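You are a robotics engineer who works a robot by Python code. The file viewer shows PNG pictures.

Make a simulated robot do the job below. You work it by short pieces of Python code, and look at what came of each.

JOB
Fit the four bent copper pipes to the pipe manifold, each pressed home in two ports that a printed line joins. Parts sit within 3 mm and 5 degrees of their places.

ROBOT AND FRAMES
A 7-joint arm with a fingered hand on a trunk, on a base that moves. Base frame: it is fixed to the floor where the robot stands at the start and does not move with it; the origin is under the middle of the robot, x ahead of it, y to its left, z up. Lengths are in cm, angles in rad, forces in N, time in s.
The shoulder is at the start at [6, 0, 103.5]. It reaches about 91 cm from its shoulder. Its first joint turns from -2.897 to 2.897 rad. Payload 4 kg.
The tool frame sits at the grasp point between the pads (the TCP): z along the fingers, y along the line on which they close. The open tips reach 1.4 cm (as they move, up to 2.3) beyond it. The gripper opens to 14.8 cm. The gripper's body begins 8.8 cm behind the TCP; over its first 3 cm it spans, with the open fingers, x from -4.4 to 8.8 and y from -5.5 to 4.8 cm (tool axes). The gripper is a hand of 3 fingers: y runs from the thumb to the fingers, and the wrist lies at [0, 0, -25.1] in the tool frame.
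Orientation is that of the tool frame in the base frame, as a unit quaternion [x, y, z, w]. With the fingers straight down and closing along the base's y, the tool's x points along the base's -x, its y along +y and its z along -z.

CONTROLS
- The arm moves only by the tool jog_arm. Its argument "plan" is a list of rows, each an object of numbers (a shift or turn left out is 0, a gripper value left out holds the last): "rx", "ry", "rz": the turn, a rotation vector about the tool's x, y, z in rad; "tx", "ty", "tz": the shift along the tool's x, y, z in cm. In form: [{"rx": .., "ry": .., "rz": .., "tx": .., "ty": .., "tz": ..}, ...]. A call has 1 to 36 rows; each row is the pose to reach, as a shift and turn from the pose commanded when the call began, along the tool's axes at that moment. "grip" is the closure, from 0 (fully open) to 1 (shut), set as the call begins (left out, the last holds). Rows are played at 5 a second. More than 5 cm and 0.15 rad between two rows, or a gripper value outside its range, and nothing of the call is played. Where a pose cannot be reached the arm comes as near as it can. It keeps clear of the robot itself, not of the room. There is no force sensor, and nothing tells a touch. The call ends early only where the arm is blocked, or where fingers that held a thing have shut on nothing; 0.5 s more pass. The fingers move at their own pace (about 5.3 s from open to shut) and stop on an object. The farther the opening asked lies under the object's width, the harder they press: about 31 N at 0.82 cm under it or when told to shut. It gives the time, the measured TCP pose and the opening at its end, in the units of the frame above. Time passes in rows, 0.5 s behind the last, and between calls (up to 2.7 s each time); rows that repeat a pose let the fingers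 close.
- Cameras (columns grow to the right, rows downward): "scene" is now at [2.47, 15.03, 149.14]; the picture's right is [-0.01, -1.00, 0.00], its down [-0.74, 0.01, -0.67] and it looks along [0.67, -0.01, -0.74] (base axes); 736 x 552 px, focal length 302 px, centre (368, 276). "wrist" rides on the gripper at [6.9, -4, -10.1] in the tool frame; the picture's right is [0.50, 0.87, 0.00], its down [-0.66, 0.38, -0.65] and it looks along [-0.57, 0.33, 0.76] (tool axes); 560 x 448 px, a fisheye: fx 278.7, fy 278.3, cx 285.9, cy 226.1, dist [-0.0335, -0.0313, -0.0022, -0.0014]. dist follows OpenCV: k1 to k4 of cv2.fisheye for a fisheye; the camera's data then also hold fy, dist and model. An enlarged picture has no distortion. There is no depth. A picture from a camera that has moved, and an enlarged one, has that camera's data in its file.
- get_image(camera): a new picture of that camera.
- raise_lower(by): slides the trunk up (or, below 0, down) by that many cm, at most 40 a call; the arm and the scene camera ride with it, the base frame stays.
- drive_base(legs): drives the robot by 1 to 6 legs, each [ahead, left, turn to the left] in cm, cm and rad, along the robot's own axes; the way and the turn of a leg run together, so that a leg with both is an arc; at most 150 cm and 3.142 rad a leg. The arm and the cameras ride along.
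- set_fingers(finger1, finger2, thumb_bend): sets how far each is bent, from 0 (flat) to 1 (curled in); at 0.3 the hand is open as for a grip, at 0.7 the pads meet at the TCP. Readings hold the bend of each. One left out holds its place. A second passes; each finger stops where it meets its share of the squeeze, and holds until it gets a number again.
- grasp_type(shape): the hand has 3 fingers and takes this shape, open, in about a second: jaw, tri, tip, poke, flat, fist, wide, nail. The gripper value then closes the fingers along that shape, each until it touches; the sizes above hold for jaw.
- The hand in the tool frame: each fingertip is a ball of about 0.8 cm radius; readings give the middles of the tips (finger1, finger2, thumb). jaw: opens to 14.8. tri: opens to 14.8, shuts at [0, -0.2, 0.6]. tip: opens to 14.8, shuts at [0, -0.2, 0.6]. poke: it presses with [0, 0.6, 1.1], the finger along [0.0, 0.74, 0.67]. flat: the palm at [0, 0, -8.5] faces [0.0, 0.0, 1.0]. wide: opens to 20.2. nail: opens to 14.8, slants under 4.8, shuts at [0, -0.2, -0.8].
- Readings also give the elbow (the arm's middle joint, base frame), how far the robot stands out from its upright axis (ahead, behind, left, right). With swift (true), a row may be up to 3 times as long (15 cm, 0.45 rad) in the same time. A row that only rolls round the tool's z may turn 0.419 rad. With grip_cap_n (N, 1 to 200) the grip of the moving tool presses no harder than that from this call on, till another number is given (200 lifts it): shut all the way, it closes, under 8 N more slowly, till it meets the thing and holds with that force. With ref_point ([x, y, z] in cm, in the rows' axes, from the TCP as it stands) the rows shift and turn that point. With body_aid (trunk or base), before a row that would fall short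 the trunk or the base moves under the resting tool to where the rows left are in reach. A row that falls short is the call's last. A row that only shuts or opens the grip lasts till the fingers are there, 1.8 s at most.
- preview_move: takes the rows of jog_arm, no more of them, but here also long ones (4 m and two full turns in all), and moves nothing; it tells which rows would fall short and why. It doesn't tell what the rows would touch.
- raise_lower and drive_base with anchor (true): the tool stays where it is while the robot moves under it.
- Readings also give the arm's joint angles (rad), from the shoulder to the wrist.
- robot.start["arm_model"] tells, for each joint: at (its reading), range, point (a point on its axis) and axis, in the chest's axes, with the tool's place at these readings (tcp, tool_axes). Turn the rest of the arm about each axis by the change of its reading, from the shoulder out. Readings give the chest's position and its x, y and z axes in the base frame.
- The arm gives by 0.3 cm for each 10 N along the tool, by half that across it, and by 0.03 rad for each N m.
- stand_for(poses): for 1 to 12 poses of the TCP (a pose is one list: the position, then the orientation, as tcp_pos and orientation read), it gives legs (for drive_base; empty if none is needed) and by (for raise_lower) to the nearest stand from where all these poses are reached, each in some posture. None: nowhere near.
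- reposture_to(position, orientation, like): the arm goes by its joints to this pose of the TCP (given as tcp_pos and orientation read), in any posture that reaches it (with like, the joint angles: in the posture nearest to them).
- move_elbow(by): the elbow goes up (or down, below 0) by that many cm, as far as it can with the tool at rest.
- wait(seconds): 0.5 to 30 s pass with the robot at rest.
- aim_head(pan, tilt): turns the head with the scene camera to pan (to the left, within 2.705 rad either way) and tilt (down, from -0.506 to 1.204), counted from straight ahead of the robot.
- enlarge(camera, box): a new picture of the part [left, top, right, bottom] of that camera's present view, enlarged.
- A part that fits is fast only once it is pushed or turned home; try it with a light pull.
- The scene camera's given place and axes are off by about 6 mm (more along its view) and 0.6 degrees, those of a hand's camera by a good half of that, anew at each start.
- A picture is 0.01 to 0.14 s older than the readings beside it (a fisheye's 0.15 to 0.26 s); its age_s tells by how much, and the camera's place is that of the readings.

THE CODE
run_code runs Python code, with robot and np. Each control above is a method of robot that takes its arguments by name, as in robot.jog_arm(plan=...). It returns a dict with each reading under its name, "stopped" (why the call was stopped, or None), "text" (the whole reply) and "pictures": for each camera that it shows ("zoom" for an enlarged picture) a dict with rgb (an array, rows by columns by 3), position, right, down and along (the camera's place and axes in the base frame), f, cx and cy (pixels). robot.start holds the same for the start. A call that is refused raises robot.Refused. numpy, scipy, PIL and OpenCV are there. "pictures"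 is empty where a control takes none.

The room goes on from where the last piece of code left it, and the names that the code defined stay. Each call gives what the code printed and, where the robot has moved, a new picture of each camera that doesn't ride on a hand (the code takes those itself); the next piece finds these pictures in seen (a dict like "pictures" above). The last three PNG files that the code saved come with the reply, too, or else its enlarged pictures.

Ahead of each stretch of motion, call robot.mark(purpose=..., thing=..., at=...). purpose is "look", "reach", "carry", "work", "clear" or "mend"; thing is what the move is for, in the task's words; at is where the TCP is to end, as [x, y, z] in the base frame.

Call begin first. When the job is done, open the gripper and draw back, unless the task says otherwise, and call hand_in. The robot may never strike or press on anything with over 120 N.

Request:
begin()

```text
The code runs in /workdir/runs/start0.
time_s: 0.0
tcp_pos: [26.79, -21.16, 106.47]
orientation: [0.0, 1.0, -0.001, -0.001]
finger_gap: 14.79
shape: jaw
bend: [0.3, 0.3, 0.3]
fingertips: [[7.09, 4.09, 0.66], [-7.05, 4.16, 0.69], [0.02, -8.16, 0.6]]
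joint angles: [0.524, -0.182, -0.234, 2.039, -0.044, 1.281, -2.313]
elbow: [3.42, 0.69, 137.27]
trunk travel left (down, up): [-47.0, 12.0]
robot x, y, heading: [0.01, 0.07, 0.001]
stands out: [35.1, 28.5, 32.9, 30.3]
chest position: [-0.11, -0.12, 103.46]
chest axes: [[1.0, 0.0, 0.0], [0.0, 1.0, 0.0], [0.0, 0.0, 1.0]]
head pan, tilt: [-0.007, 0.84]
at 0 s; pictures: scene
```

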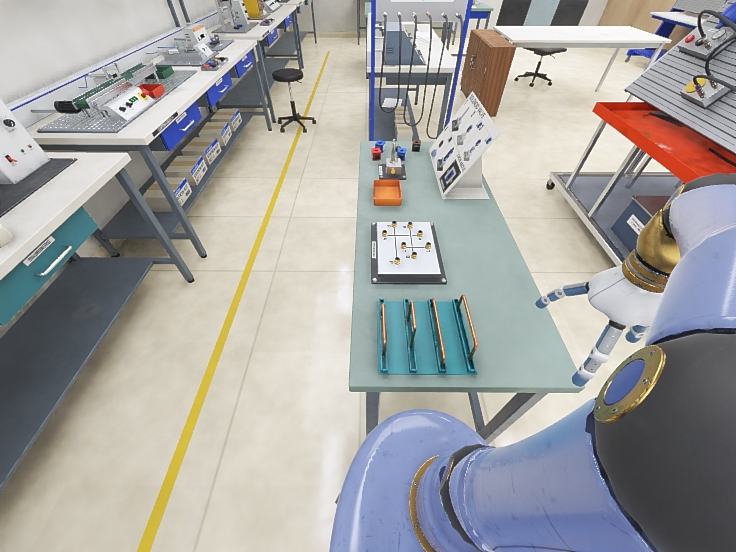

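```python
import json
print({k:(v if k!='pictures' else None) for k,v in robot.start.items()})
p=robot.start['pictures']['scene']
print({k:v for k,v in p.items() if k!='rgb'})
z1=robot.enlarge(camera='scene',box=[355,205,465,295])
z2=robot.enlarge(camera='scene',box=[365,285,495,385])
for z in (z1,z2):
    print({k:(v if k!='rgb' else v.shape) for k,v in z['pictures']['zoom'].items()})
print(z1['text'])
```

```text
{'stopped': None, 'text': 'time_s: 0.0\ntcp_pos: [26.79, -21.16, 106.47]\norientation: [0.0, 1.0, -0.001, -0.001]\nfinger_gap: 14.79\nshape: jaw\nbend: [0.3, 0.3, 0.3]\nfingertips: [[7.09, 4.09, 0.66], [-7.05, 4.16, 0.69], [0.02, -8.16, 0.6]]\njoint angles: [0.524, -0.182, -0.234, 2.039, -0.044, 1.281, -2.313]\nelbow: [3.42, 0.69, 137.27]\ntrunk travel left (down, up): [-47.0, 12.0]\nrobot x, y, heading: [0.01, 0.07, 0.001]\nstands out: [35.1, 28.5, 32.9, 30.3]\nchest position: [-0.11, -0.12, 103.46]\nchest axes: [[1.0, 0.0, 0.0], [0.0, 1.0, 0.0], [0.0, 0.0, 1.0]]\nhead pan, tilt: [-0.007, 0.84]', 'time_s': 0.0, 'tcp_pos': [26.79, -21.16, 106.47], 'orientation': [0.0, 1.0, -0.001, -0.001], 'finger_gap': 14.79, 'shape': 'jaw', 'bend': [0.3, 0.3, 0.3], 'fingertips': [[7.09, 4.09, 0.66], [-7.05, 4.16, 0.69], [0.02, -8.16, 0.6]], 'joint angles': [0.524, -0.182, -0.234, 2.039, -0.044, 1.281, -2.313], 'elbow': [3.42, 0.69, 137.27], 'trunk travel left (down, up)': [-47.0, 12.0], 'robot x, y, heading': [0.01, 0.07, 0.001], 'stands out': [35.1, 28.5, 32.9, 30.3], 'chest position': [-0.11, -0.12, 103.46], 'chest axes': [[1.0, 0.0, 0.0], [0.0, 1.0, 0.0], [0.0, 0.0, 1.0]], 'head pan, tilt': [-0.007, 0.84], 'pictures': None, 'arm_model': {'at': [0.5236, -0.18239, -0.23387, 2.0382, -0.04433, 1.28125, -2.31204], 'range': [[-2.86234, 2.86234], [-1.46608, 2.05949], [-2.56563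, 2.56563], [0.03491, 2.56563], [-2.86234, 2.86234], [-2.00713, 2.00713], [-3.00197, 3.00197]], 'point': [[6.0, 0.0, -16.17], [6.0, 0.0, 0.02], [4.42, 0.91, 9.95], [3.32, 0.57, 33.77], [11.29, -6.95, 34.31], [26.84, -21.18, 28.02], [26.84, -21.18, 21.02]], 'axis': [[0.0, 0.0, -1.0], [0.5001, 0.866, 0.0], [-0.157, 0.0907, 0.9834], [0.6838, 0.7285, 0.042], [0.7069, -0.6471, -0.2856], [0.6751, 0.7377, -0.0005], [-0.0005, -0.0003, -1.0]], 'slides': [False, False, False, False, False, False, False], 'tcp': [26.83, -21.19, 2.96], 'tool_axes': [[-1.0, -0.0001, 0.0005], [-0.0001, 1.0, -0.0003], [-0.0005, -0.0003, -1.0]]}}
{'position': array([  2.47,  15.03, 149.14]), 'right': array([-0.0078, -1.    ,  0.    ]), 'down': array([-0.7437,  0.0058, -0.6685]), 'along': array([ 0.6684, -0.0053, -0.7438]), 'f': 302.4, 'cx': 368.0, 'cy': 276.0, 'age_s': 0.033}
{'position': array([  2.47,  15.03, 149.14]), 'right': array([-0.0078, -1.    ,  0.    ]), 'down': array([-0.7437,  0.0058, -0.6685]), 'along': array([ 0.6684, -0.0053, -0.7438]), 'f': 1854.9, 'cx': 110.4, 'cy': 435.5, 'age_s': 0.033, 'rgb': (552, 736, 3)}
{'position': array([  2.47,  15.03, 149.14]), 'right': array([-0.0078, -1.    ,  0.    ]), 'down': array([-0.7437,  0.0058, -0.6685]), 'along': array([ 0.6684, -0.0053, -0.7438]), 'f': 1669.4, 'cx': 25.8, 'cy': -49.7, 'age_s': 0.033, 'rgb': (552, 736, 3)}
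6.13 times; it has an f, cx and cy of its own
at 0 s; pictures: 002_zoom.png, 003_zoom.png
```

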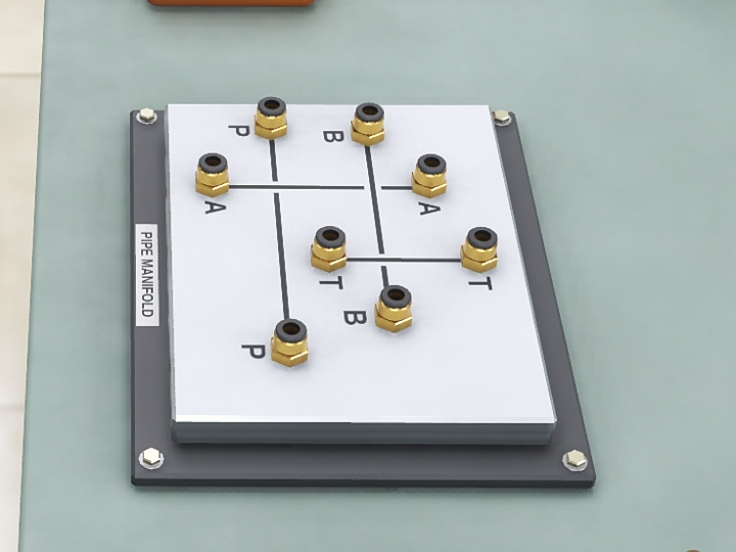

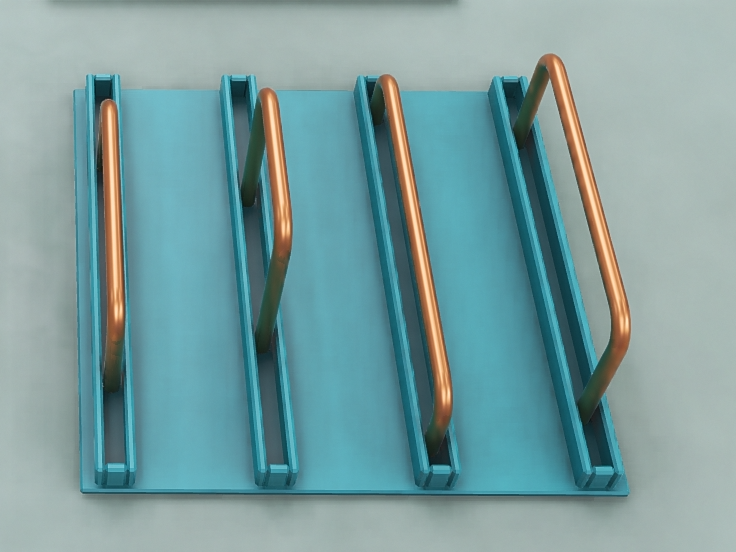

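```python
from PIL import Image
import cv2
S0=robot.start['pictures']['scene']
Z1=z1['pictures']['zoom'];Z2=z2['pictures']['zoom']
w=robot.get_image(camera='wrist')
print(w['text'])
W0=w['pictures']['wrist']
print({k:(v if k!='rgb' else v.shape) for k,v in W0.items()})
Image.fromarray(W0['rgb']).resize((1120,896),Image.LANCZOS).save('w0.png')
```

```text
taken
{'position': array([ 20.02, -25.17, 116.63]), 'right': array([-0.5006,  0.8657, -0.0014]), 'down': array([0.6548, 0.3798, 0.6534]), 'along': array([ 0.5662,  0.3262, -0.757 ]), 'f': 278.7, 'cx': 285.9, 'cy': 226.1, 'fy': 278.3, 'dist': array([-0.0335, -0.0313, -0.0022, -0.0014]), 'model': 'fisheye', 'age_s': 0.166, 'rgb': (448, 560, 3)}
at 0 s; pictures: w0.png
```

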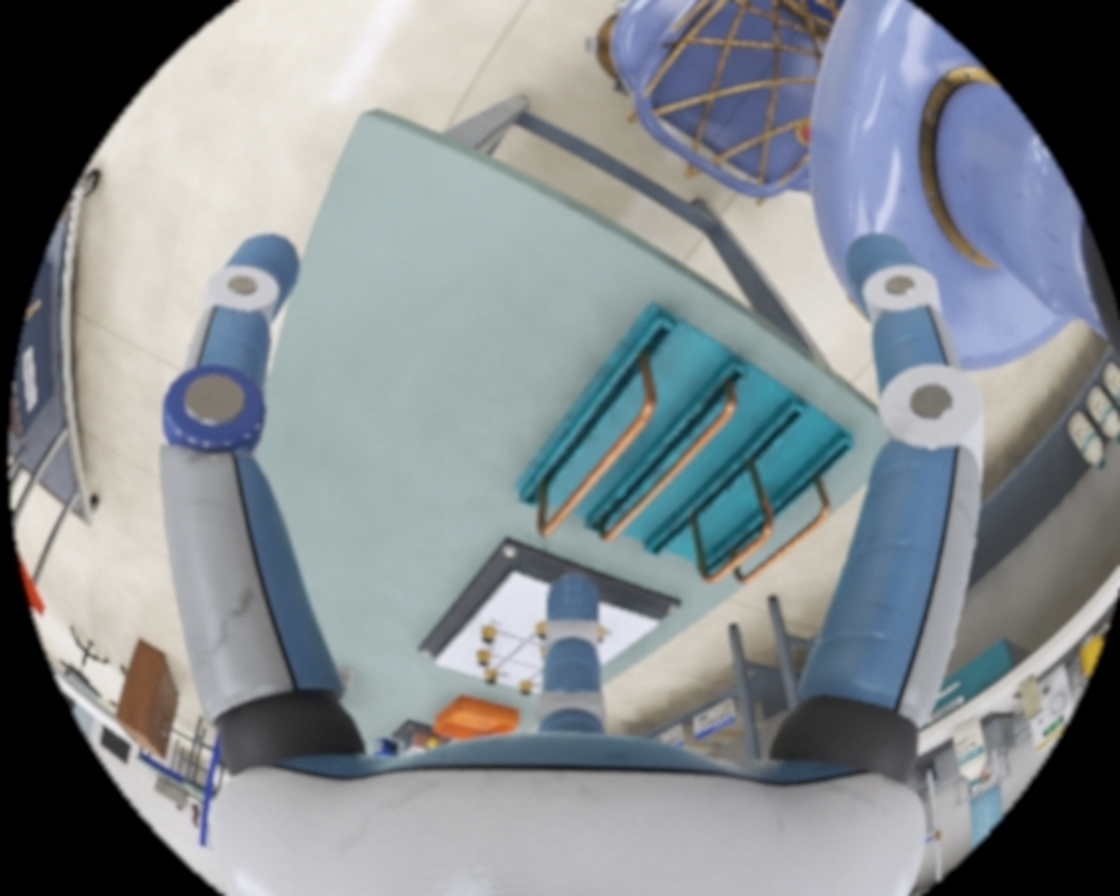

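```python
a=robot.enlarge(camera='wrist',box=[250,140,440,300]);WA=a['pictures']['zoom']
b=robot.enlarge(camera='wrist',box=[200,260,350,360]);WB=b['pictures']['zoom']
for z in (WA,WB):
    print({k:(v if k!='rgb' else v.shape) for k,v in z.items()})
```

```text
{'position': array([ 20.02, -25.17, 116.63]), 'right': array([-0.5006,  0.8657, -0.0014]), 'down': array([0.6548, 0.3798, 0.6534]), 'along': array([ 0.5662,  0.3262, -0.757 ]), 'f': 706.3, 'cx': 94.9, 'cy': 299.9, 'age_s': 0.166, 'rgb': (560, 560, 3)}
{'position': array([ 20.02, -25.17, 116.63]), 'right': array([-0.5006,  0.8657, -0.0014]), 'down': array([0.6548, 0.3798, 0.6534]), 'along': array([ 0.5662,  0.3262, -0.757 ]), 'f': 914.4, 'cx': 323.2, 'cy': -28.4, 'age_s': 0.166, 'rgb': (560, 560, 3)}
at 0 s; pictures: 005_zoom.png, 006_zoom.png
```

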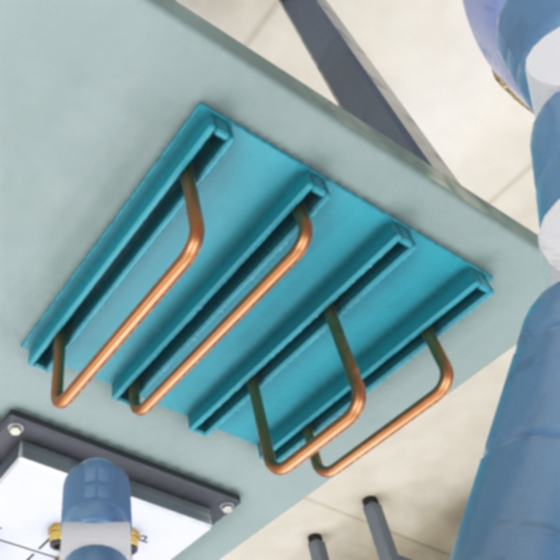

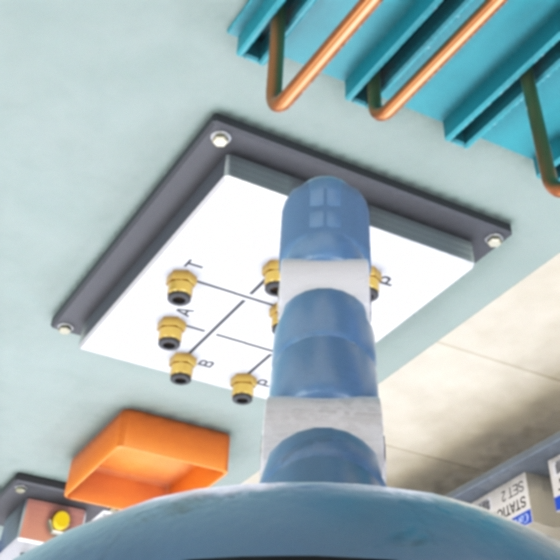

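```python
np.set_printoptions(precision=2,suppress=True,linewidth=150)
from scipy.spatial.transform import Rotation as Rot
def ray(P,u,v):
    if P.get('model')=='fisheye':
        K=np.array([[P['f'],0,P['cx']],[0,P['fy'],P['cy']],[0,0,1]])
        x,y=cv2.fisheye.undistortPoints(np.array([[[u,v]]],float),K,np.array(P['dist']))[0,0]
    else:
        x=(u-P['cx'])/P['f'];y=(v-P['cy'])/P['f']
    d=x*P['right']+y*P['down']+P['along']
    return np.array(P['position']),d/np.linalg.norm(d)
def proj(P,X):
    d=np.array(X,float)-P['position']
    z=d@P['along']
    return np.stack([P['cx']+P['f']*(d@P['right'])/z,P['cy']+P['f']*(d@P['down'])/z],-1)
def tri(*obs):
    A=np.zeros((3,3));b=np.zeros(3);rs=[ray(*o) for o in obs]
    for o,d in rs:
        M=np.eye(3)-np.outer(d,d);A+=M;b+=M@o
    X=np.linalg.solve(A,b)
    return X,[round(float(np.linalg.norm(np.cross(X-o,d))),2) for o,d in rs]
def onz(P,u,v,z):
    o,d=ray(P,u,v);return o+d*(z-o[2])/d[2]
for n,s,w_ in [('boltNR',(576,458),(220,139)),('boltNL',(151,457),(495,241)),('boltFR',(502,116),(65,329)),('Tr',(482,236),(179,298)),('Ar',(431,162),(169,342)),('Bf',(369,111),(181,378)),('Pf',(272,104),(242,398))]:
    print(n,tri((Z1,*s),(WB,*w_)))
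for n,s,w_ in [('rackNR',(629,492),(200,102)),('rackNL',(81,491),(493,277)),('p4far',(551,60),(60,403)),('p4near',(621,325),(196,240)),('p3far',(386,80),(139,410)),('p3near',(444,405),(305,240)),('p2far',(267,94),(277,470)),('p2near',(283,235),(359,405)),('p1far',(108,104),(325,472)),('p1near',(116,322),(447,382))]:
    print(n,tri((Z2,*s),(WA,*w_)))
```

```text
boltNR (array([62.27, -8.28, 80.54]), [0.13, 0.13])
boltNL (array([61.96, 12.61, 81.18]), [0.12, 0.12])
boltFR (array([89.06, -8.66, 80.69]), [0.03, 0.03])
Tr (array([74.76, -4.93, 84.06]), [0.03, 0.03])
Ar (array([80.82, -3.02, 84.  ]), [0.04, 0.04])
Bf (array([85.13, -0.08, 84.16]), [0.0, 0.0])
Pf (array([85.59,  5.34, 84.29]), [0.03, 0.03])
rackNR (array([ 32.63, -11.34,  79.68]), [0.48, 0.48])
rackNL (array([32.67, 12.39, 80.33]), [0.38, 0.38])
p4far (array([ 50.84, -10.04,  87.14]), [0.16, 0.16])
p4near (array([36.49, -9.88, 87.16]), [0.49, 0.49])
p3far (array([52.29, -3.04, 83.71]), [0.2, 0.2])
p3near (array([34.87, -2.87, 83.89]), [0.26, 0.26])
p2far (array([47.2 ,  3.95, 89.44]), [0.17, 0.17])
p2near (array([39.88,  4.03, 89.42]), [0.18, 0.18])
p1far (array([49.16, 10.84, 86.01]), [0.25, 0.25])
p1near (array([37.83, 10.93, 86.01]), [0.15, 0.15])
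at 0 s; pictures: none, as the robot has not moved
```

```python
pp={'Pf':(272,104),'Pn':(290,328),'Bf':(369,111),'Bn':(396,295),'Al':(213,161),'Ar':(431,162),'Tl':(330,235),'Tr':(482,236)}
P3={k:onz(Z1,*v,84.15) for k,v in pp.items()}
for k,v in P3.items():print(k,v)
for a_,b_ in (('Pf','Pn'),('Bf','Bn'),('Al','Ar'),('Tl','Tr')):
    d=P3[a_]-P3[b_];print(a_,np.linalg.norm(d),np.degrees(np.arctan2(d[1],d[0])),(P3[a_]+P3[b_])/2)
ZA=robot.enlarge(camera='scene',box=[372,288,428,380])['pictures']['zoom']
ZB=robot.enlarge(camera='scene',box=[425,288,485,380])['pictures']['zoom']
ZC=robot.enlarge(camera='scene',box=[378,214,442,272])['pictures']['zoom']
print(ZA['f'],ZC['f'])
```

```text
Pf [85.81  5.3  84.15]
Pn [67.98  5.59 84.15]
Bf [85.14 -0.08 84.15]
Bn [70.31  0.06 84.15]
Al [80.88  8.83 84.15]
Ar [80.7  -3.   84.15]
Tl [74.85  3.   84.15]
Tr [74.71 -4.92 84.15]
Pf 17.830340998323102 -0.9125947261680954 [76.9   5.44 84.15]
Bf 14.837214979748879 -0.5197887751446327 [77.73 -0.01 84.15]
Al 11.835231666027044 89.14544400413087 [80.79  2.92 84.15]
Tl 7.920660851390841 88.99137449516705 [74.78 -0.96 84.15]
1814.6 2878.3
at 0 s; pictures: 007_zoom.png, 008_zoom.png, 009_zoom.png
```

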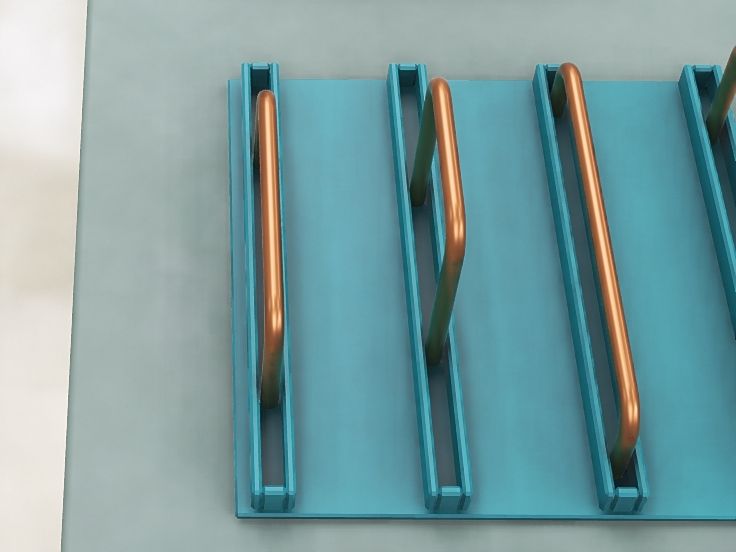

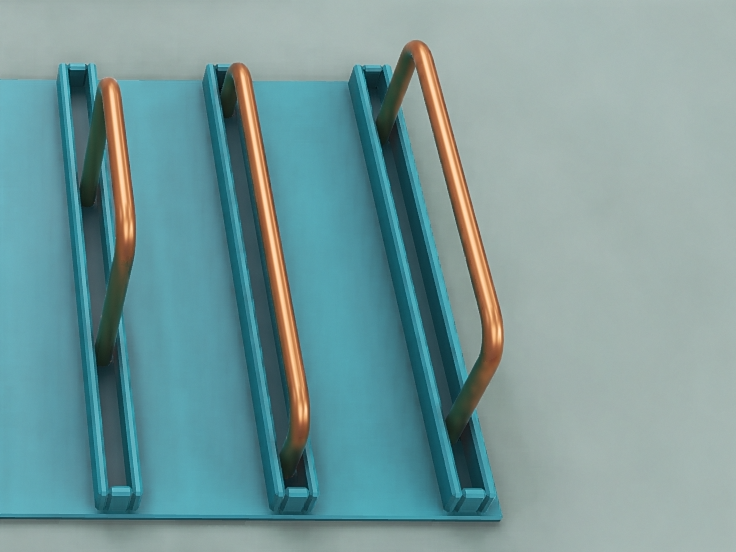

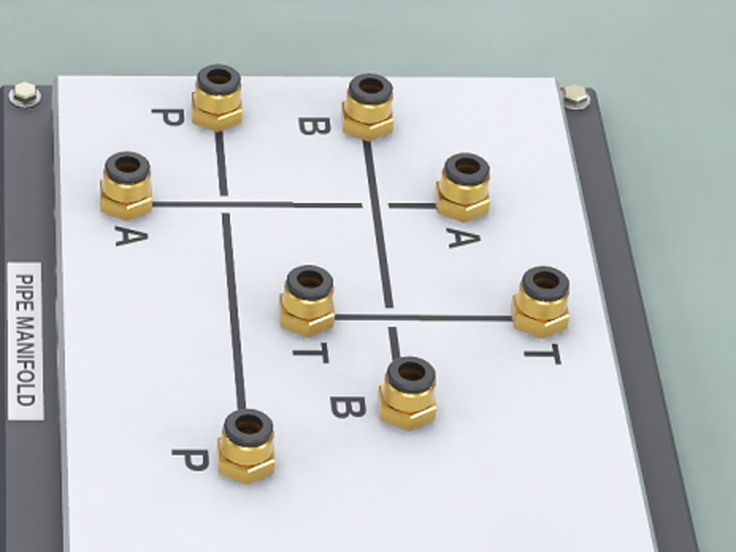

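```python
def Rdown(yaw):
    x=np.array([np.cos(yaw),np.sin(yaw),0]);z=np.array([0,0,-1.]);return np.stack([x,np.cross(z,x),z],1)
def Q(R):return list(map(float,Rot.from_matrix(R).as_quat()))
poses=[[43.5,10.9,87]+Q(Rdown(0)),[43.5,-10,88]+Q(Rdown(0)),[43.5,-3,85]+Q(Rdown(0)),[77,5.4,87]+Q(Rdown(0)),[81,3,89]+Q(Rdown(-np.pi/2)),[75,-1,99]+Q(Rdown(-np.pi/2)),[43.5,-10,99]+Q(Rdown(0))]
r=robot.stand_for(poses=poses);print(r)
print('table',onz(S0,350,387,80),onz(S0,582,389,80),onz(S0,360,141,80))
print('left bench',onz(S0,190,281,0),onz(S0,130,153,80),onz(S0,0,478,15),onz(S0,203,257,0))
print('sign',onz(S0,440,197,80),onz(S0,488,197,80))
for uv in [(520,110),(700,208)]:
    print('foot',onz(W0,uv[0]/2,uv[1]/2,0))
for uv in [(612,50),(640,125),(690,165),(760,198),(810,185)]:
    print('base',onz(W0,uv[0]/2,uv[1]/2,15),onz(W0,uv[0]/2,uv[1]/2,30))
a=robot.enlarge(camera='wrist',box=[200,0,440,190])
```

```text
{'stopped': None, 'text': 'legs: [[52.5, 37.5, 0.0]]\nby: 0.0', 'legs': [[52.5, 37.5, 0.0]], 'by': 0.0, 'pictures': {}}
table [30.14 18.97 80.  ] [ 29.26 -34.43  80.  ] [157.81  17.91  80.  ]
left bench [133.01 130.3    0.  ] [145.62 129.22  80.  ] [ 22.88 152.    15.  ] [155.35 129.78   0.  ]
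sign [107.04 -14.72  80.  ] [106.89 -34.    80.  ]
foot [ 33.8  -29.41   0.  ]
foot [33.25 14.15  0.  ]
base [ 13.71 -21.03  15.  ] [ 14.65 -21.64  30.  ]
base [23.89 -9.2  15.  ] [ 23.32 -11.56  30.  ]
base [25.43  2.62 15.  ] [24.63 -1.48 30.  ]
base [22.84 17.57 15.  ] [22.42 11.26 30.  ]
base [14.05 24.23 15.  ] [14.93 16.94 30.  ]
at 0 s; pictures: scene, 011_zoom.png
```

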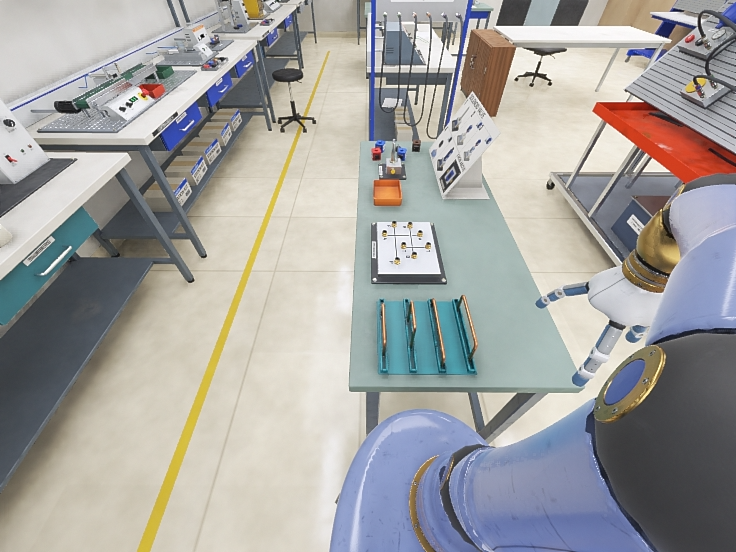

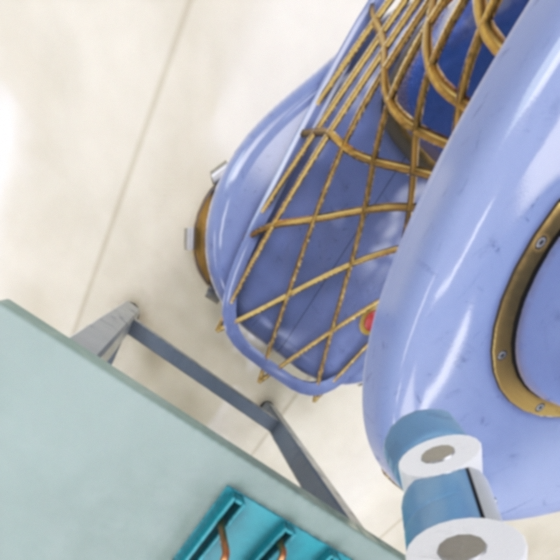

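```python
robot.mark(purpose='reach',thing='bent copper pipes and pipe manifold',at=[36.8,23.2,106.5])
r=robot.drive_base(legs=[[0,28,0],[0,44,-np.pi/2],[6,30,0]])
print(r['text']);last=r
```

```text
time_s: 8.0
tcp_pos: [36.39, 22.98, 106.51]
orientation: [0.708, 0.706, 0.001, 0.0]
finger_gap: 14.79
shape: jaw
bend: [0.3, 0.3, 0.3]
fingertips: [[7.09, 4.09, 0.66], [-7.05, 4.16, 0.69], [0.02, -8.16, 0.6]]
joint angles: [0.524, -0.183, -0.234, 2.039, -0.045, 1.281, -2.311]
elbow: [58.12, 46.16, 137.42]
trunk travel left (down, up): [-47.0, 12.0]
robot x, y, heading: [57.57, 49.74, -1.575]
stands out: [35.0, 34.0, 32.8, 31.4]
chest position: [57.71, 49.75, 103.45]
chest axes: [[-0.0028, -1.0, 0.0004], [1.0, -0.0028, 0.0009], [-0.0009, 0.0004, 1.0]]
head pan, tilt: [-0.007, 0.838]
cut short: leg 2
at 8 s; pictures: scene
```

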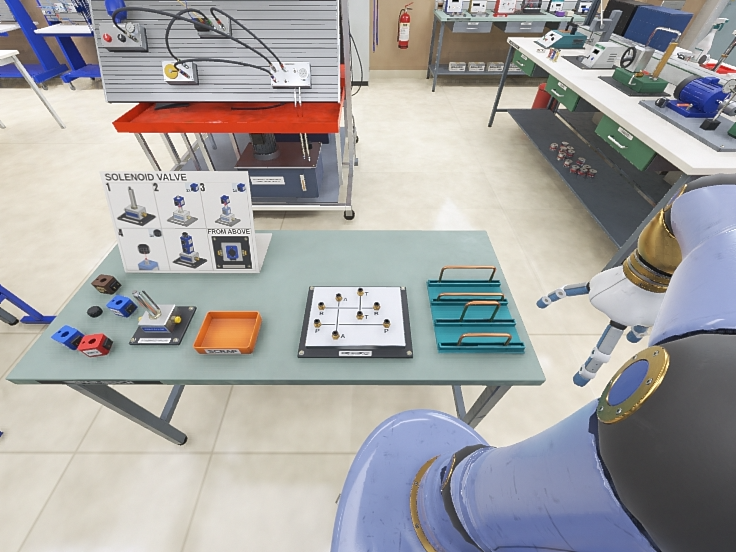

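```python
print(last['stopped'])
S1=seen['scene']
print({k:v for k,v in S1.items() if k!='rgb'})
def zoom(cam,box):
    return robot.enlarge(camera=cam,box=[float(round(b,1)) for b in box])['pictures']['zoom']
M1=zoom('scene',[295,275,417,366])
K1=zoom('scene',[415,260,537,356])
W1=robot.get_image(camera='wrist')['pictures']['wrist']
Image.fromarray(M1['rgb']).resize((1472,1104),Image.LANCZOS).save('a.png')
Image.fromarray(K1['rgb']).resize((1472,1104),Image.LANCZOS).save('b.png')
Image.fromarray(W1['rgb']).resize((1120,896),Image.LANCZOS).save('c.png')
R1=last
```

```text
None
{'position': array([ 72.61,  47.16, 149.17]), 'right': array([-1.  ,  0.01, -0.  ]), 'down': array([ 0.01,  0.74, -0.67]), 'along': array([-0.01, -0.67, -0.74]), 'f': 302.4, 'cx': 368.0, 'cy': 276.0, 'age_s': 0.044}
at 8 s; pictures: a.png, b.png, c.png
```

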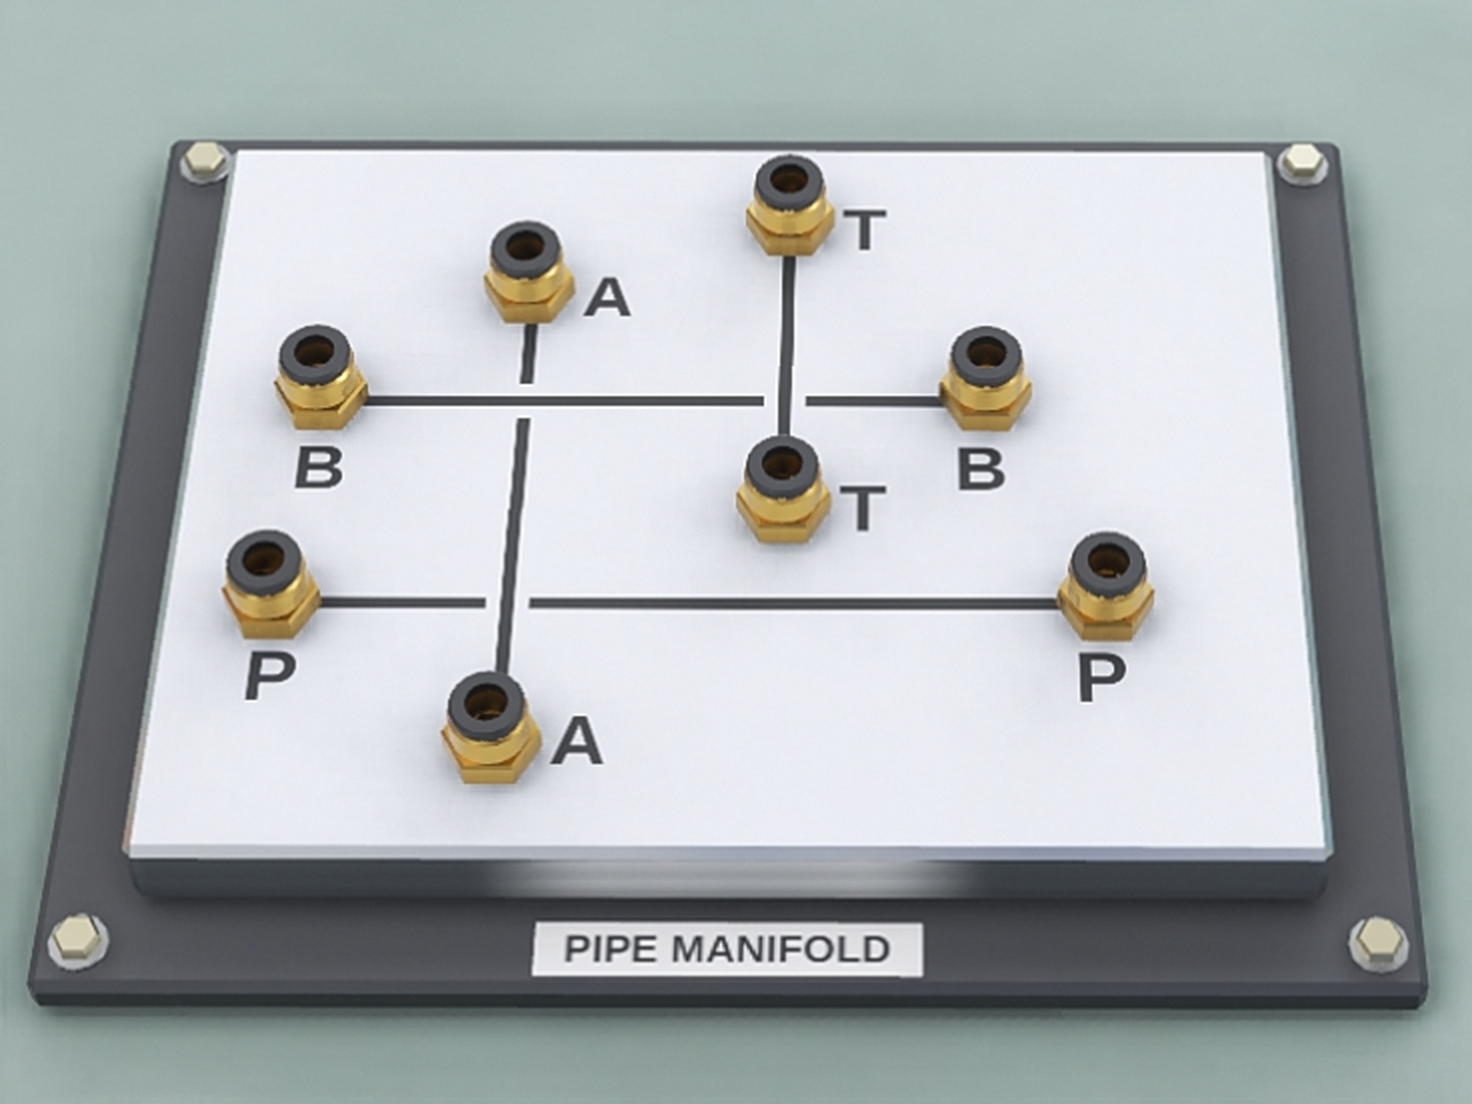

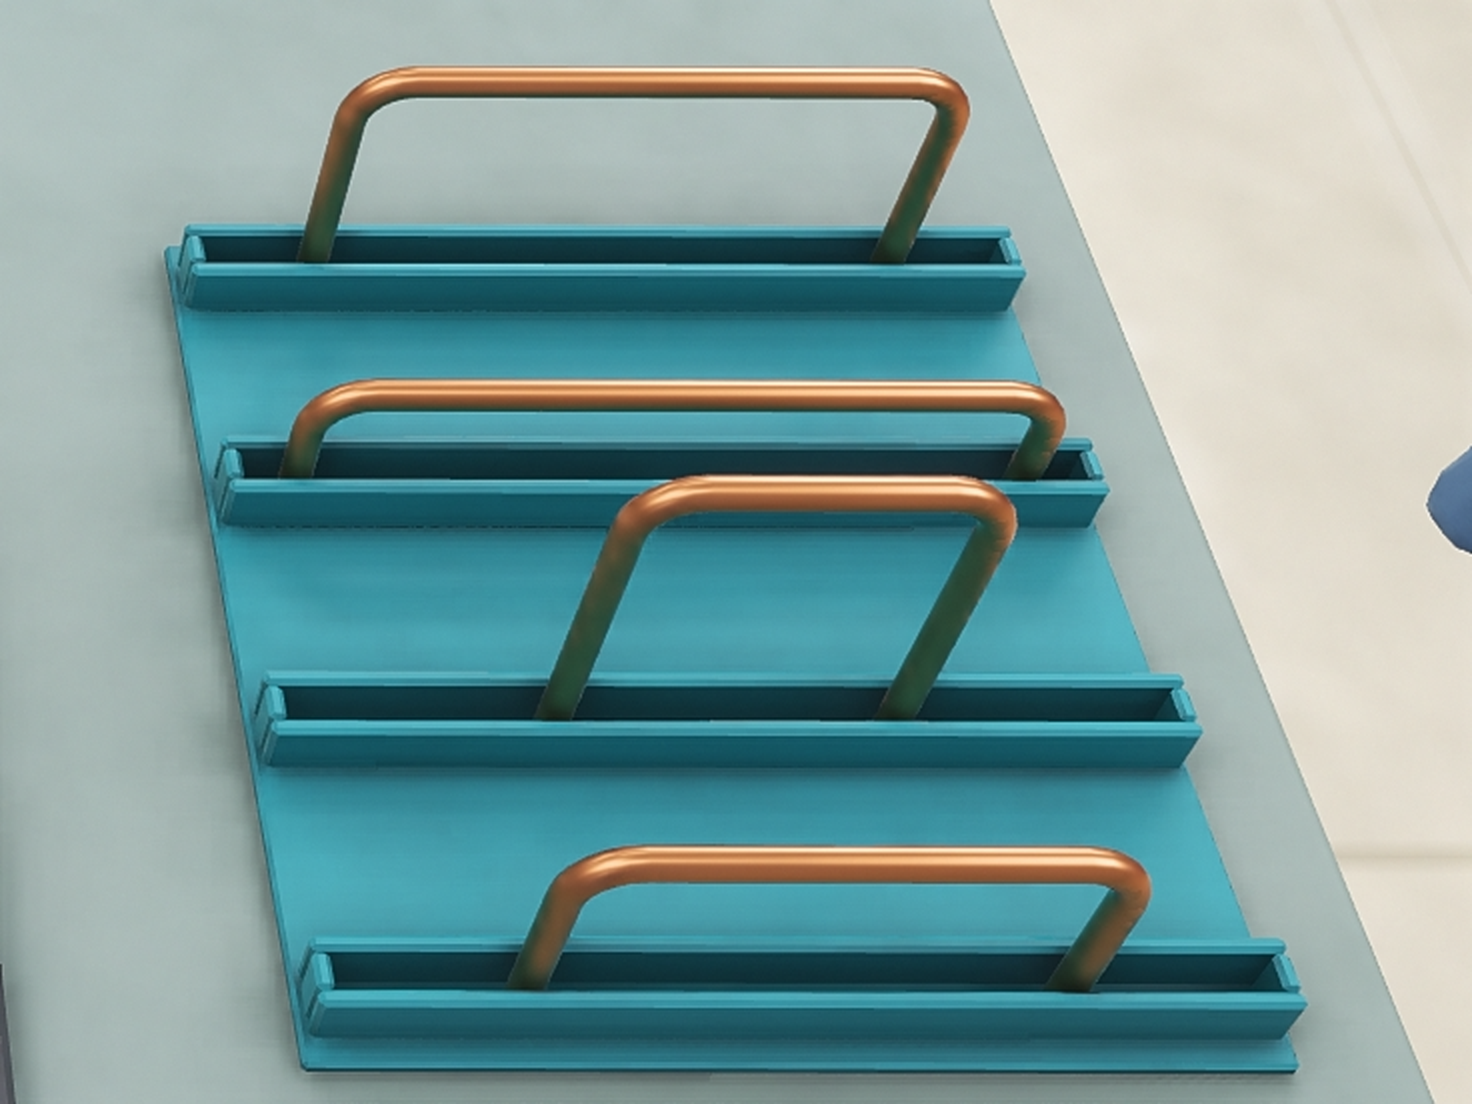

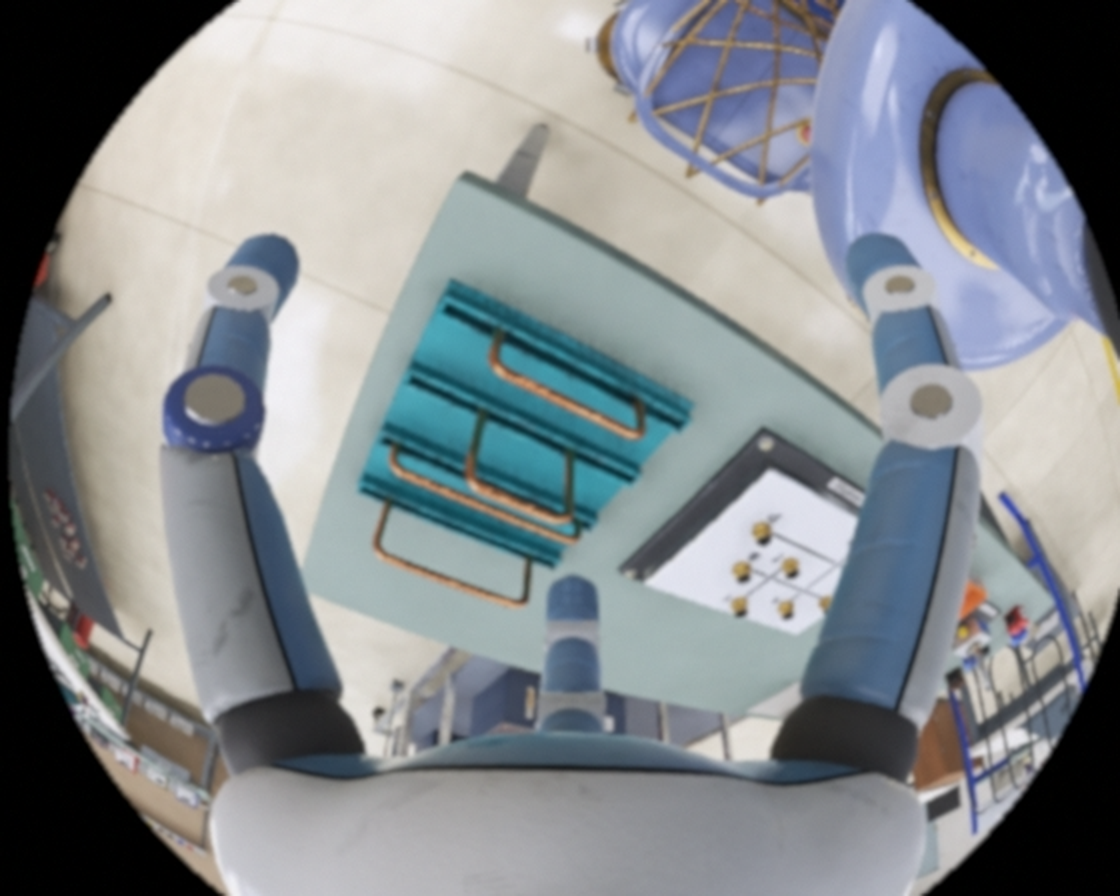

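```python
np.set_printoptions(precision=3,suppress=True,linewidth=170)
def projf(P,X):
    if P.get('model')!='fisheye':return proj(P,X)
    d=np.array(X,float)-P['position'];x,y,z=d@P['right'],d@P['down'],d@P['along']
    r=np.hypot(x,y);th=np.arctan2(r,z);k=P['dist']
    td=th*(1+k[0]*th**2+k[1]*th**4+k[2]*th**6+k[3]*th**8)
    return np.stack([P['cx']+P['f']*td*x/r,P['cy']+P['fy']*td*y/r],-1)
def look(cam,P,X,h):
    u,v=projf(P,X)
    H,W=P['rgb'].shape[:2]
    hv=h*0.75 if cam=='scene' else h
    return zoom(cam,[max(0,u-h),max(0,v-hv),min(W,u+h),min(H,v+hv)])
def show(P,name,s=2):
    im=P['rgb'] if isinstance(P,dict) else P
    Image.fromarray(im).resize((int(im.shape[1]*s),int(im.shape[0]*s)),Image.LANCZOS).save(name)
W1r=look('wrist',W1,[43,2,83],90)
W1m=look('wrist',W1,[70,3,83],60)
show(W1r,'a.png');show(W1m,'b.png')
print(W1r['f'],W1m['f'])
for P in (S1,W1):print(repr(P['position']),[list(P[k]) for k in ('right','down','along')])
```

```text
769.9 999.4
array([ 72.61,  47.16, 149.17]) [[np.float64(-0.9999), np.float64(0.0105), np.float64(-0.0009)], [np.float64(0.0084), np.float64(0.7434), np.float64(-0.6688)], [np.float64(-0.0064), np.float64(-0.6688), np.float64(-0.7434)]]
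array([ 32.27,  29.8 , 116.59]) [[np.float64(0.8681), np.float64(0.4965), np.float64(0.0015)], [np.float64(0.3744), np.float64(-0.6566), np.float64(0.6548)], [np.float64(0.3261), np.float64(-0.5678), np.float64(-0.7558)]]
at 8 s; pictures: a.png, b.png
```

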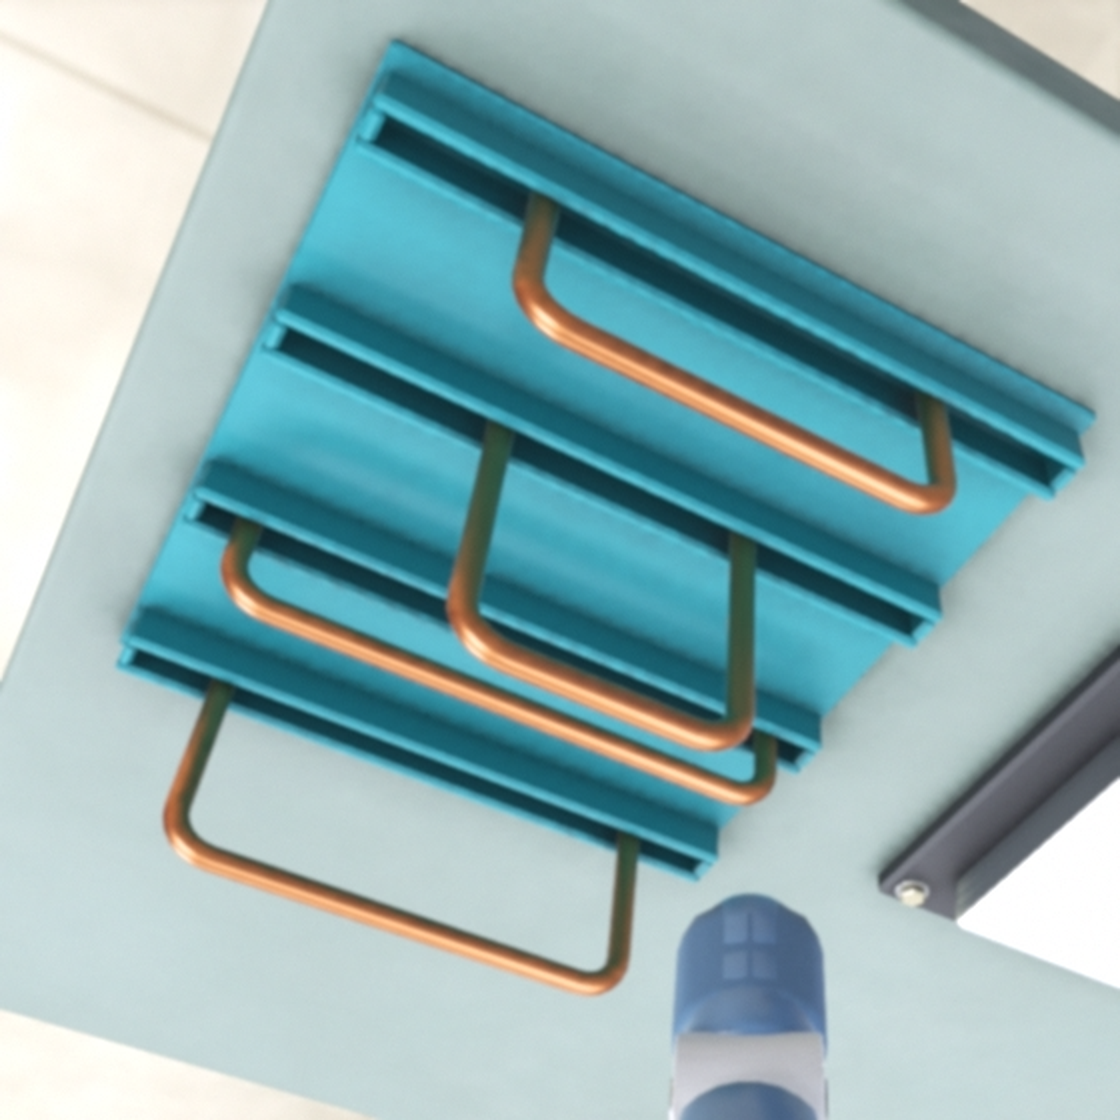

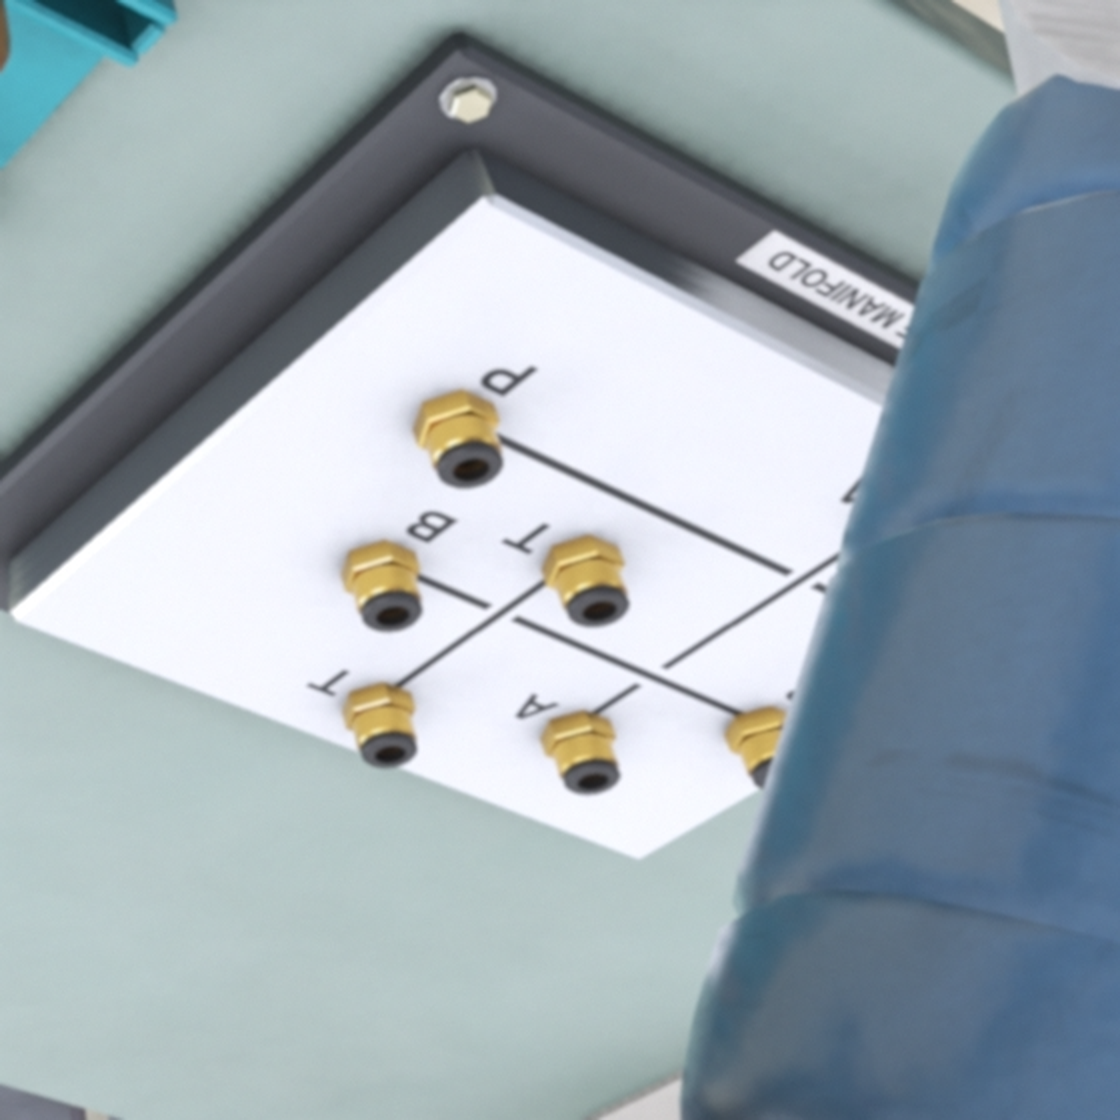

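```python
from scipy.optimize import least_squares, minimize
from scipy.ndimage import map_coordinates, gaussian_filter, gaussian_filter1d
def camR(P):
    R=np.stack([P['right'],P['down'],P['along']],1);u,s,vt=np.linalg.svd(R);return u@vt
def corr(P,e):
    R=camR(P);Pn=dict(P);Pn['position']=np.array(P['position'])+R@e[:3]
    R2=R@Rot.from_rotvec(e[3:6]).as_matrix();Pn['right'],Pn['down'],Pn['along']=R2.T
    return Pn
def samp(im,uv):
    uv=np.asarray(uv);c=[uv[...,1]-0.5,uv[...,0]-0.5]
    if im.ndim==2:return map_coordinates(im,c,order=1,mode='nearest')
    return np.stack([map_coordinates(im[...,k],c,order=1,mode='nearest') for k in range(3)],-1)
def fit_port(P,uv,z=83.8,r=0.44,mask=None):
    # centre of the dark bore's rim
    g=gaussian_filter(P['rgb'].astype(float)[...,1:].mean(2),0.6)
    X=onz(P,*uv,z);t=np.linspace(0,2*np.pi,72,endpoint=False)
    C=np.stack([np.cos(t),np.sin(t),0*t],1)
    c0=proj(P,X);sc=P['f']/((X-P['position'])@P['along']);dr=max(0.04,1.2/sc)
    ei=proj(P,X+C*(r-dr))-c0;eo=proj(P,X+C*(r+dr))-c0
    def f(c):
        a=samp(g,ei+c);b=samp(g,eo+c)
        return -np.mean(np.clip(b-a,-60,60)*(b<130)*(a<90))
    n=max(3,0.25*sc)
    cs=[np.array(uv)+[i,j] for i in np.linspace(-n,n,13) for j in np.linspace(-n,n,13)]
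    c=min(cs,key=f)
    res=minimize(f,c,method='Nelder-Mead',options=dict(initial_simplex=[c,c+[.7,0],c+[0,.7]],xatol=.02,fatol=.01))
    return res.x,-res.fun
views={}  # view id -> camera type
pobs=[]   # (view,P,name,uv,sigma)
def addports(vid,cam,P,d,s=1,sig=0.6):
    views[vid]=cam
    for k,uv in d.items():
        uv=np.array(uv,float)/s
        if k[0]=='b':pobs.append((vid,P,k,uv+0.25,1.2));continue
        c,q=fit_port(P,uv);print(vid,k,c-uv,round(q,1));pobs.append((vid,P,k,c,sig))
addports('s0','scene',Z1,dict(pp,bNR=(576.5,457),bNL=(151,455.5),bFR=(502,115),bFL=(147,113)))
addports('w0','wrist',WB,{'Tr':(179,298),'Ar':(169,342),'Bf':(181,378),'Pf':(242,398),'bNR':(220,140.5),'bNL':(495,242),'bFR':(65,330)})
addports('s1','scene',M1,{'Pf':(263,557),'Pn':(1108,559),'Bf':(314,350),'Bn':(987,352),'Al':(486,699),'Ar':(525,245),'Tl':(782,462),'Tr':(790,178),'bNL':(1381,939),'bFL':(74,936),'bNR':(1303,157),'bFR':(203,156)},2)
addports('w1','wrist',W1m,{'Pn':(470,467),'Bn':(391,614),'Tl':(597,608),'Tr':(387,752),'Ar':(590,779),'bNL':(470,104)},2)
addports('w1','wrist',W1r,{'bNR':(913,896)},2)
for k in list(pp)+['bNR','bNL','bFR','bFL']:
    print(k,tri(*[(P,*uv) for v,P,n,uv,s in pobs if n==k]))
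```

```text
s0 Pf [0.062 0.561] 57.5
s0 Pn [1.432 0.59 ] 59.9
s0 Bf [ 1.177 -0.477] 56.0
s0 Bn [ 0.245 -0.374] 56.5
s0 Al [0.139 0.131] 57.2
s0 Ar [1.156 0.117] 54.5
s0 Tl [0.871 0.142] 58.6
s0 Tr [ 0.893 -0.227] 57.0
w0 Tr [-0.002  2.597] 45.6
w0 Ar [0.199 3.655] 44.6
w0 Bf [-0.455  2.99 ] 42.5
w0 Pf [0.292 2.911] 41.7
s1 Pf [0.185 0.762] 55.4
s1 Pn [0.367 0.703] 55.9
s1 Bf [0.038 0.373] 57.2
s1 Bn [-0.088 -0.111] 55.0
s1 Al [0.071 1.393] 55.9
s1 Ar [0.111 0.297] 55.6
s1 Tl [0.213 0.47 ] 57.6
s1 Tr [-0.248  0.306] 57.0
w1 Pn [0.659 1.667] 38.0
w1 Bn [1.017 1.532] 36.7
w1 Tl [1.409 1.921] 37.4
w1 Tr [1.83  1.775] 36.6
w1 Ar [1.731 2.151] 39.2
Pf (array([84.927,  5.052, 84.973]), [0.38, 0.15, 0.46])
Pn (array([67.319,  5.26 , 84.974]), [0.39, 0.45, 0.13])
Bf (array([84.412, -0.363, 84.916]), [0.39, 0.16, 0.45])
Bn (array([69.681, -0.166, 85.028]), [0.42, 0.41, 0.12])
Al (array([80.041,  8.585, 85.174]), [0.41, 0.41])
Ar (array([79.95 , -3.272, 84.984]), [0.44, 0.26, 0.38, 0.21])
Tl (array([74.125,  2.758, 85.088]), [0.4, 0.4, 0.05])
Tr (array([74.04 , -5.187, 84.917]), [0.43, 0.24, 0.39, 0.17])
bNR (array([61.699, -8.53 , 81.363]), [0.42, 0.29, 0.49, 0.16])
bNL (array([61.873, 12.289, 81.512]), [0.29, 0.3, 0.63, 0.16])
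bFR (array([88.279, -8.807, 81.432]), [0.37, 0.2, 0.44])
bFL (array([88.409, 11.895, 81.822]), [0.41, 0.41])
at 8 s; pictures: none, as the robot has not moved
```

```python
def crop(P,c,h,s,curves=(),gamma=1):
    x0,y0=int(c[0]-h),int(c[1]-h)
    im=Image.fromarray(P['rgb']).crop((x0,y0,x0+2*h,y0+2*h)).resize((int(2*h*s),)*2,Image.BICUBIC)
    im=np.ascontiguousarray((255*(np.array(im)/255)**gamma).astype(np.uint8))
    for cv in curves:
        for p in cv:cv2.circle(im,tuple(int(round(q*16)) for q in ((p-[x0,y0])*s-0.5)),8,(255,0,0),-1,cv2.LINE_AA,4)
    return im
tt=np.linspace(0,2*np.pi,24,endpoint=False);CC=np.stack([np.cos(tt),np.sin(tt),0*tt],1)
ims=[]
for v,P,n,uv,s in pobs:
    if n in('Tr','Ar'):
        X=onz(P,*uv,84)
        ims.append(crop(P,uv+[0,0],30,6,[proj(P,X+CC*.44),proj(P,X+CC*.8)],0.6))
Image.fromarray(np.vstack([np.hstack(ims[0::2]),np.hstack(ims[1::2])])).save('a.png')
Wp=look('wrist',W1,[67.6,5.4,84],12);print(Wp['f']);show(Wp,'b.png',1.5)
```

```text
2089.0
at 8 s; pictures: a.png, b.png
```

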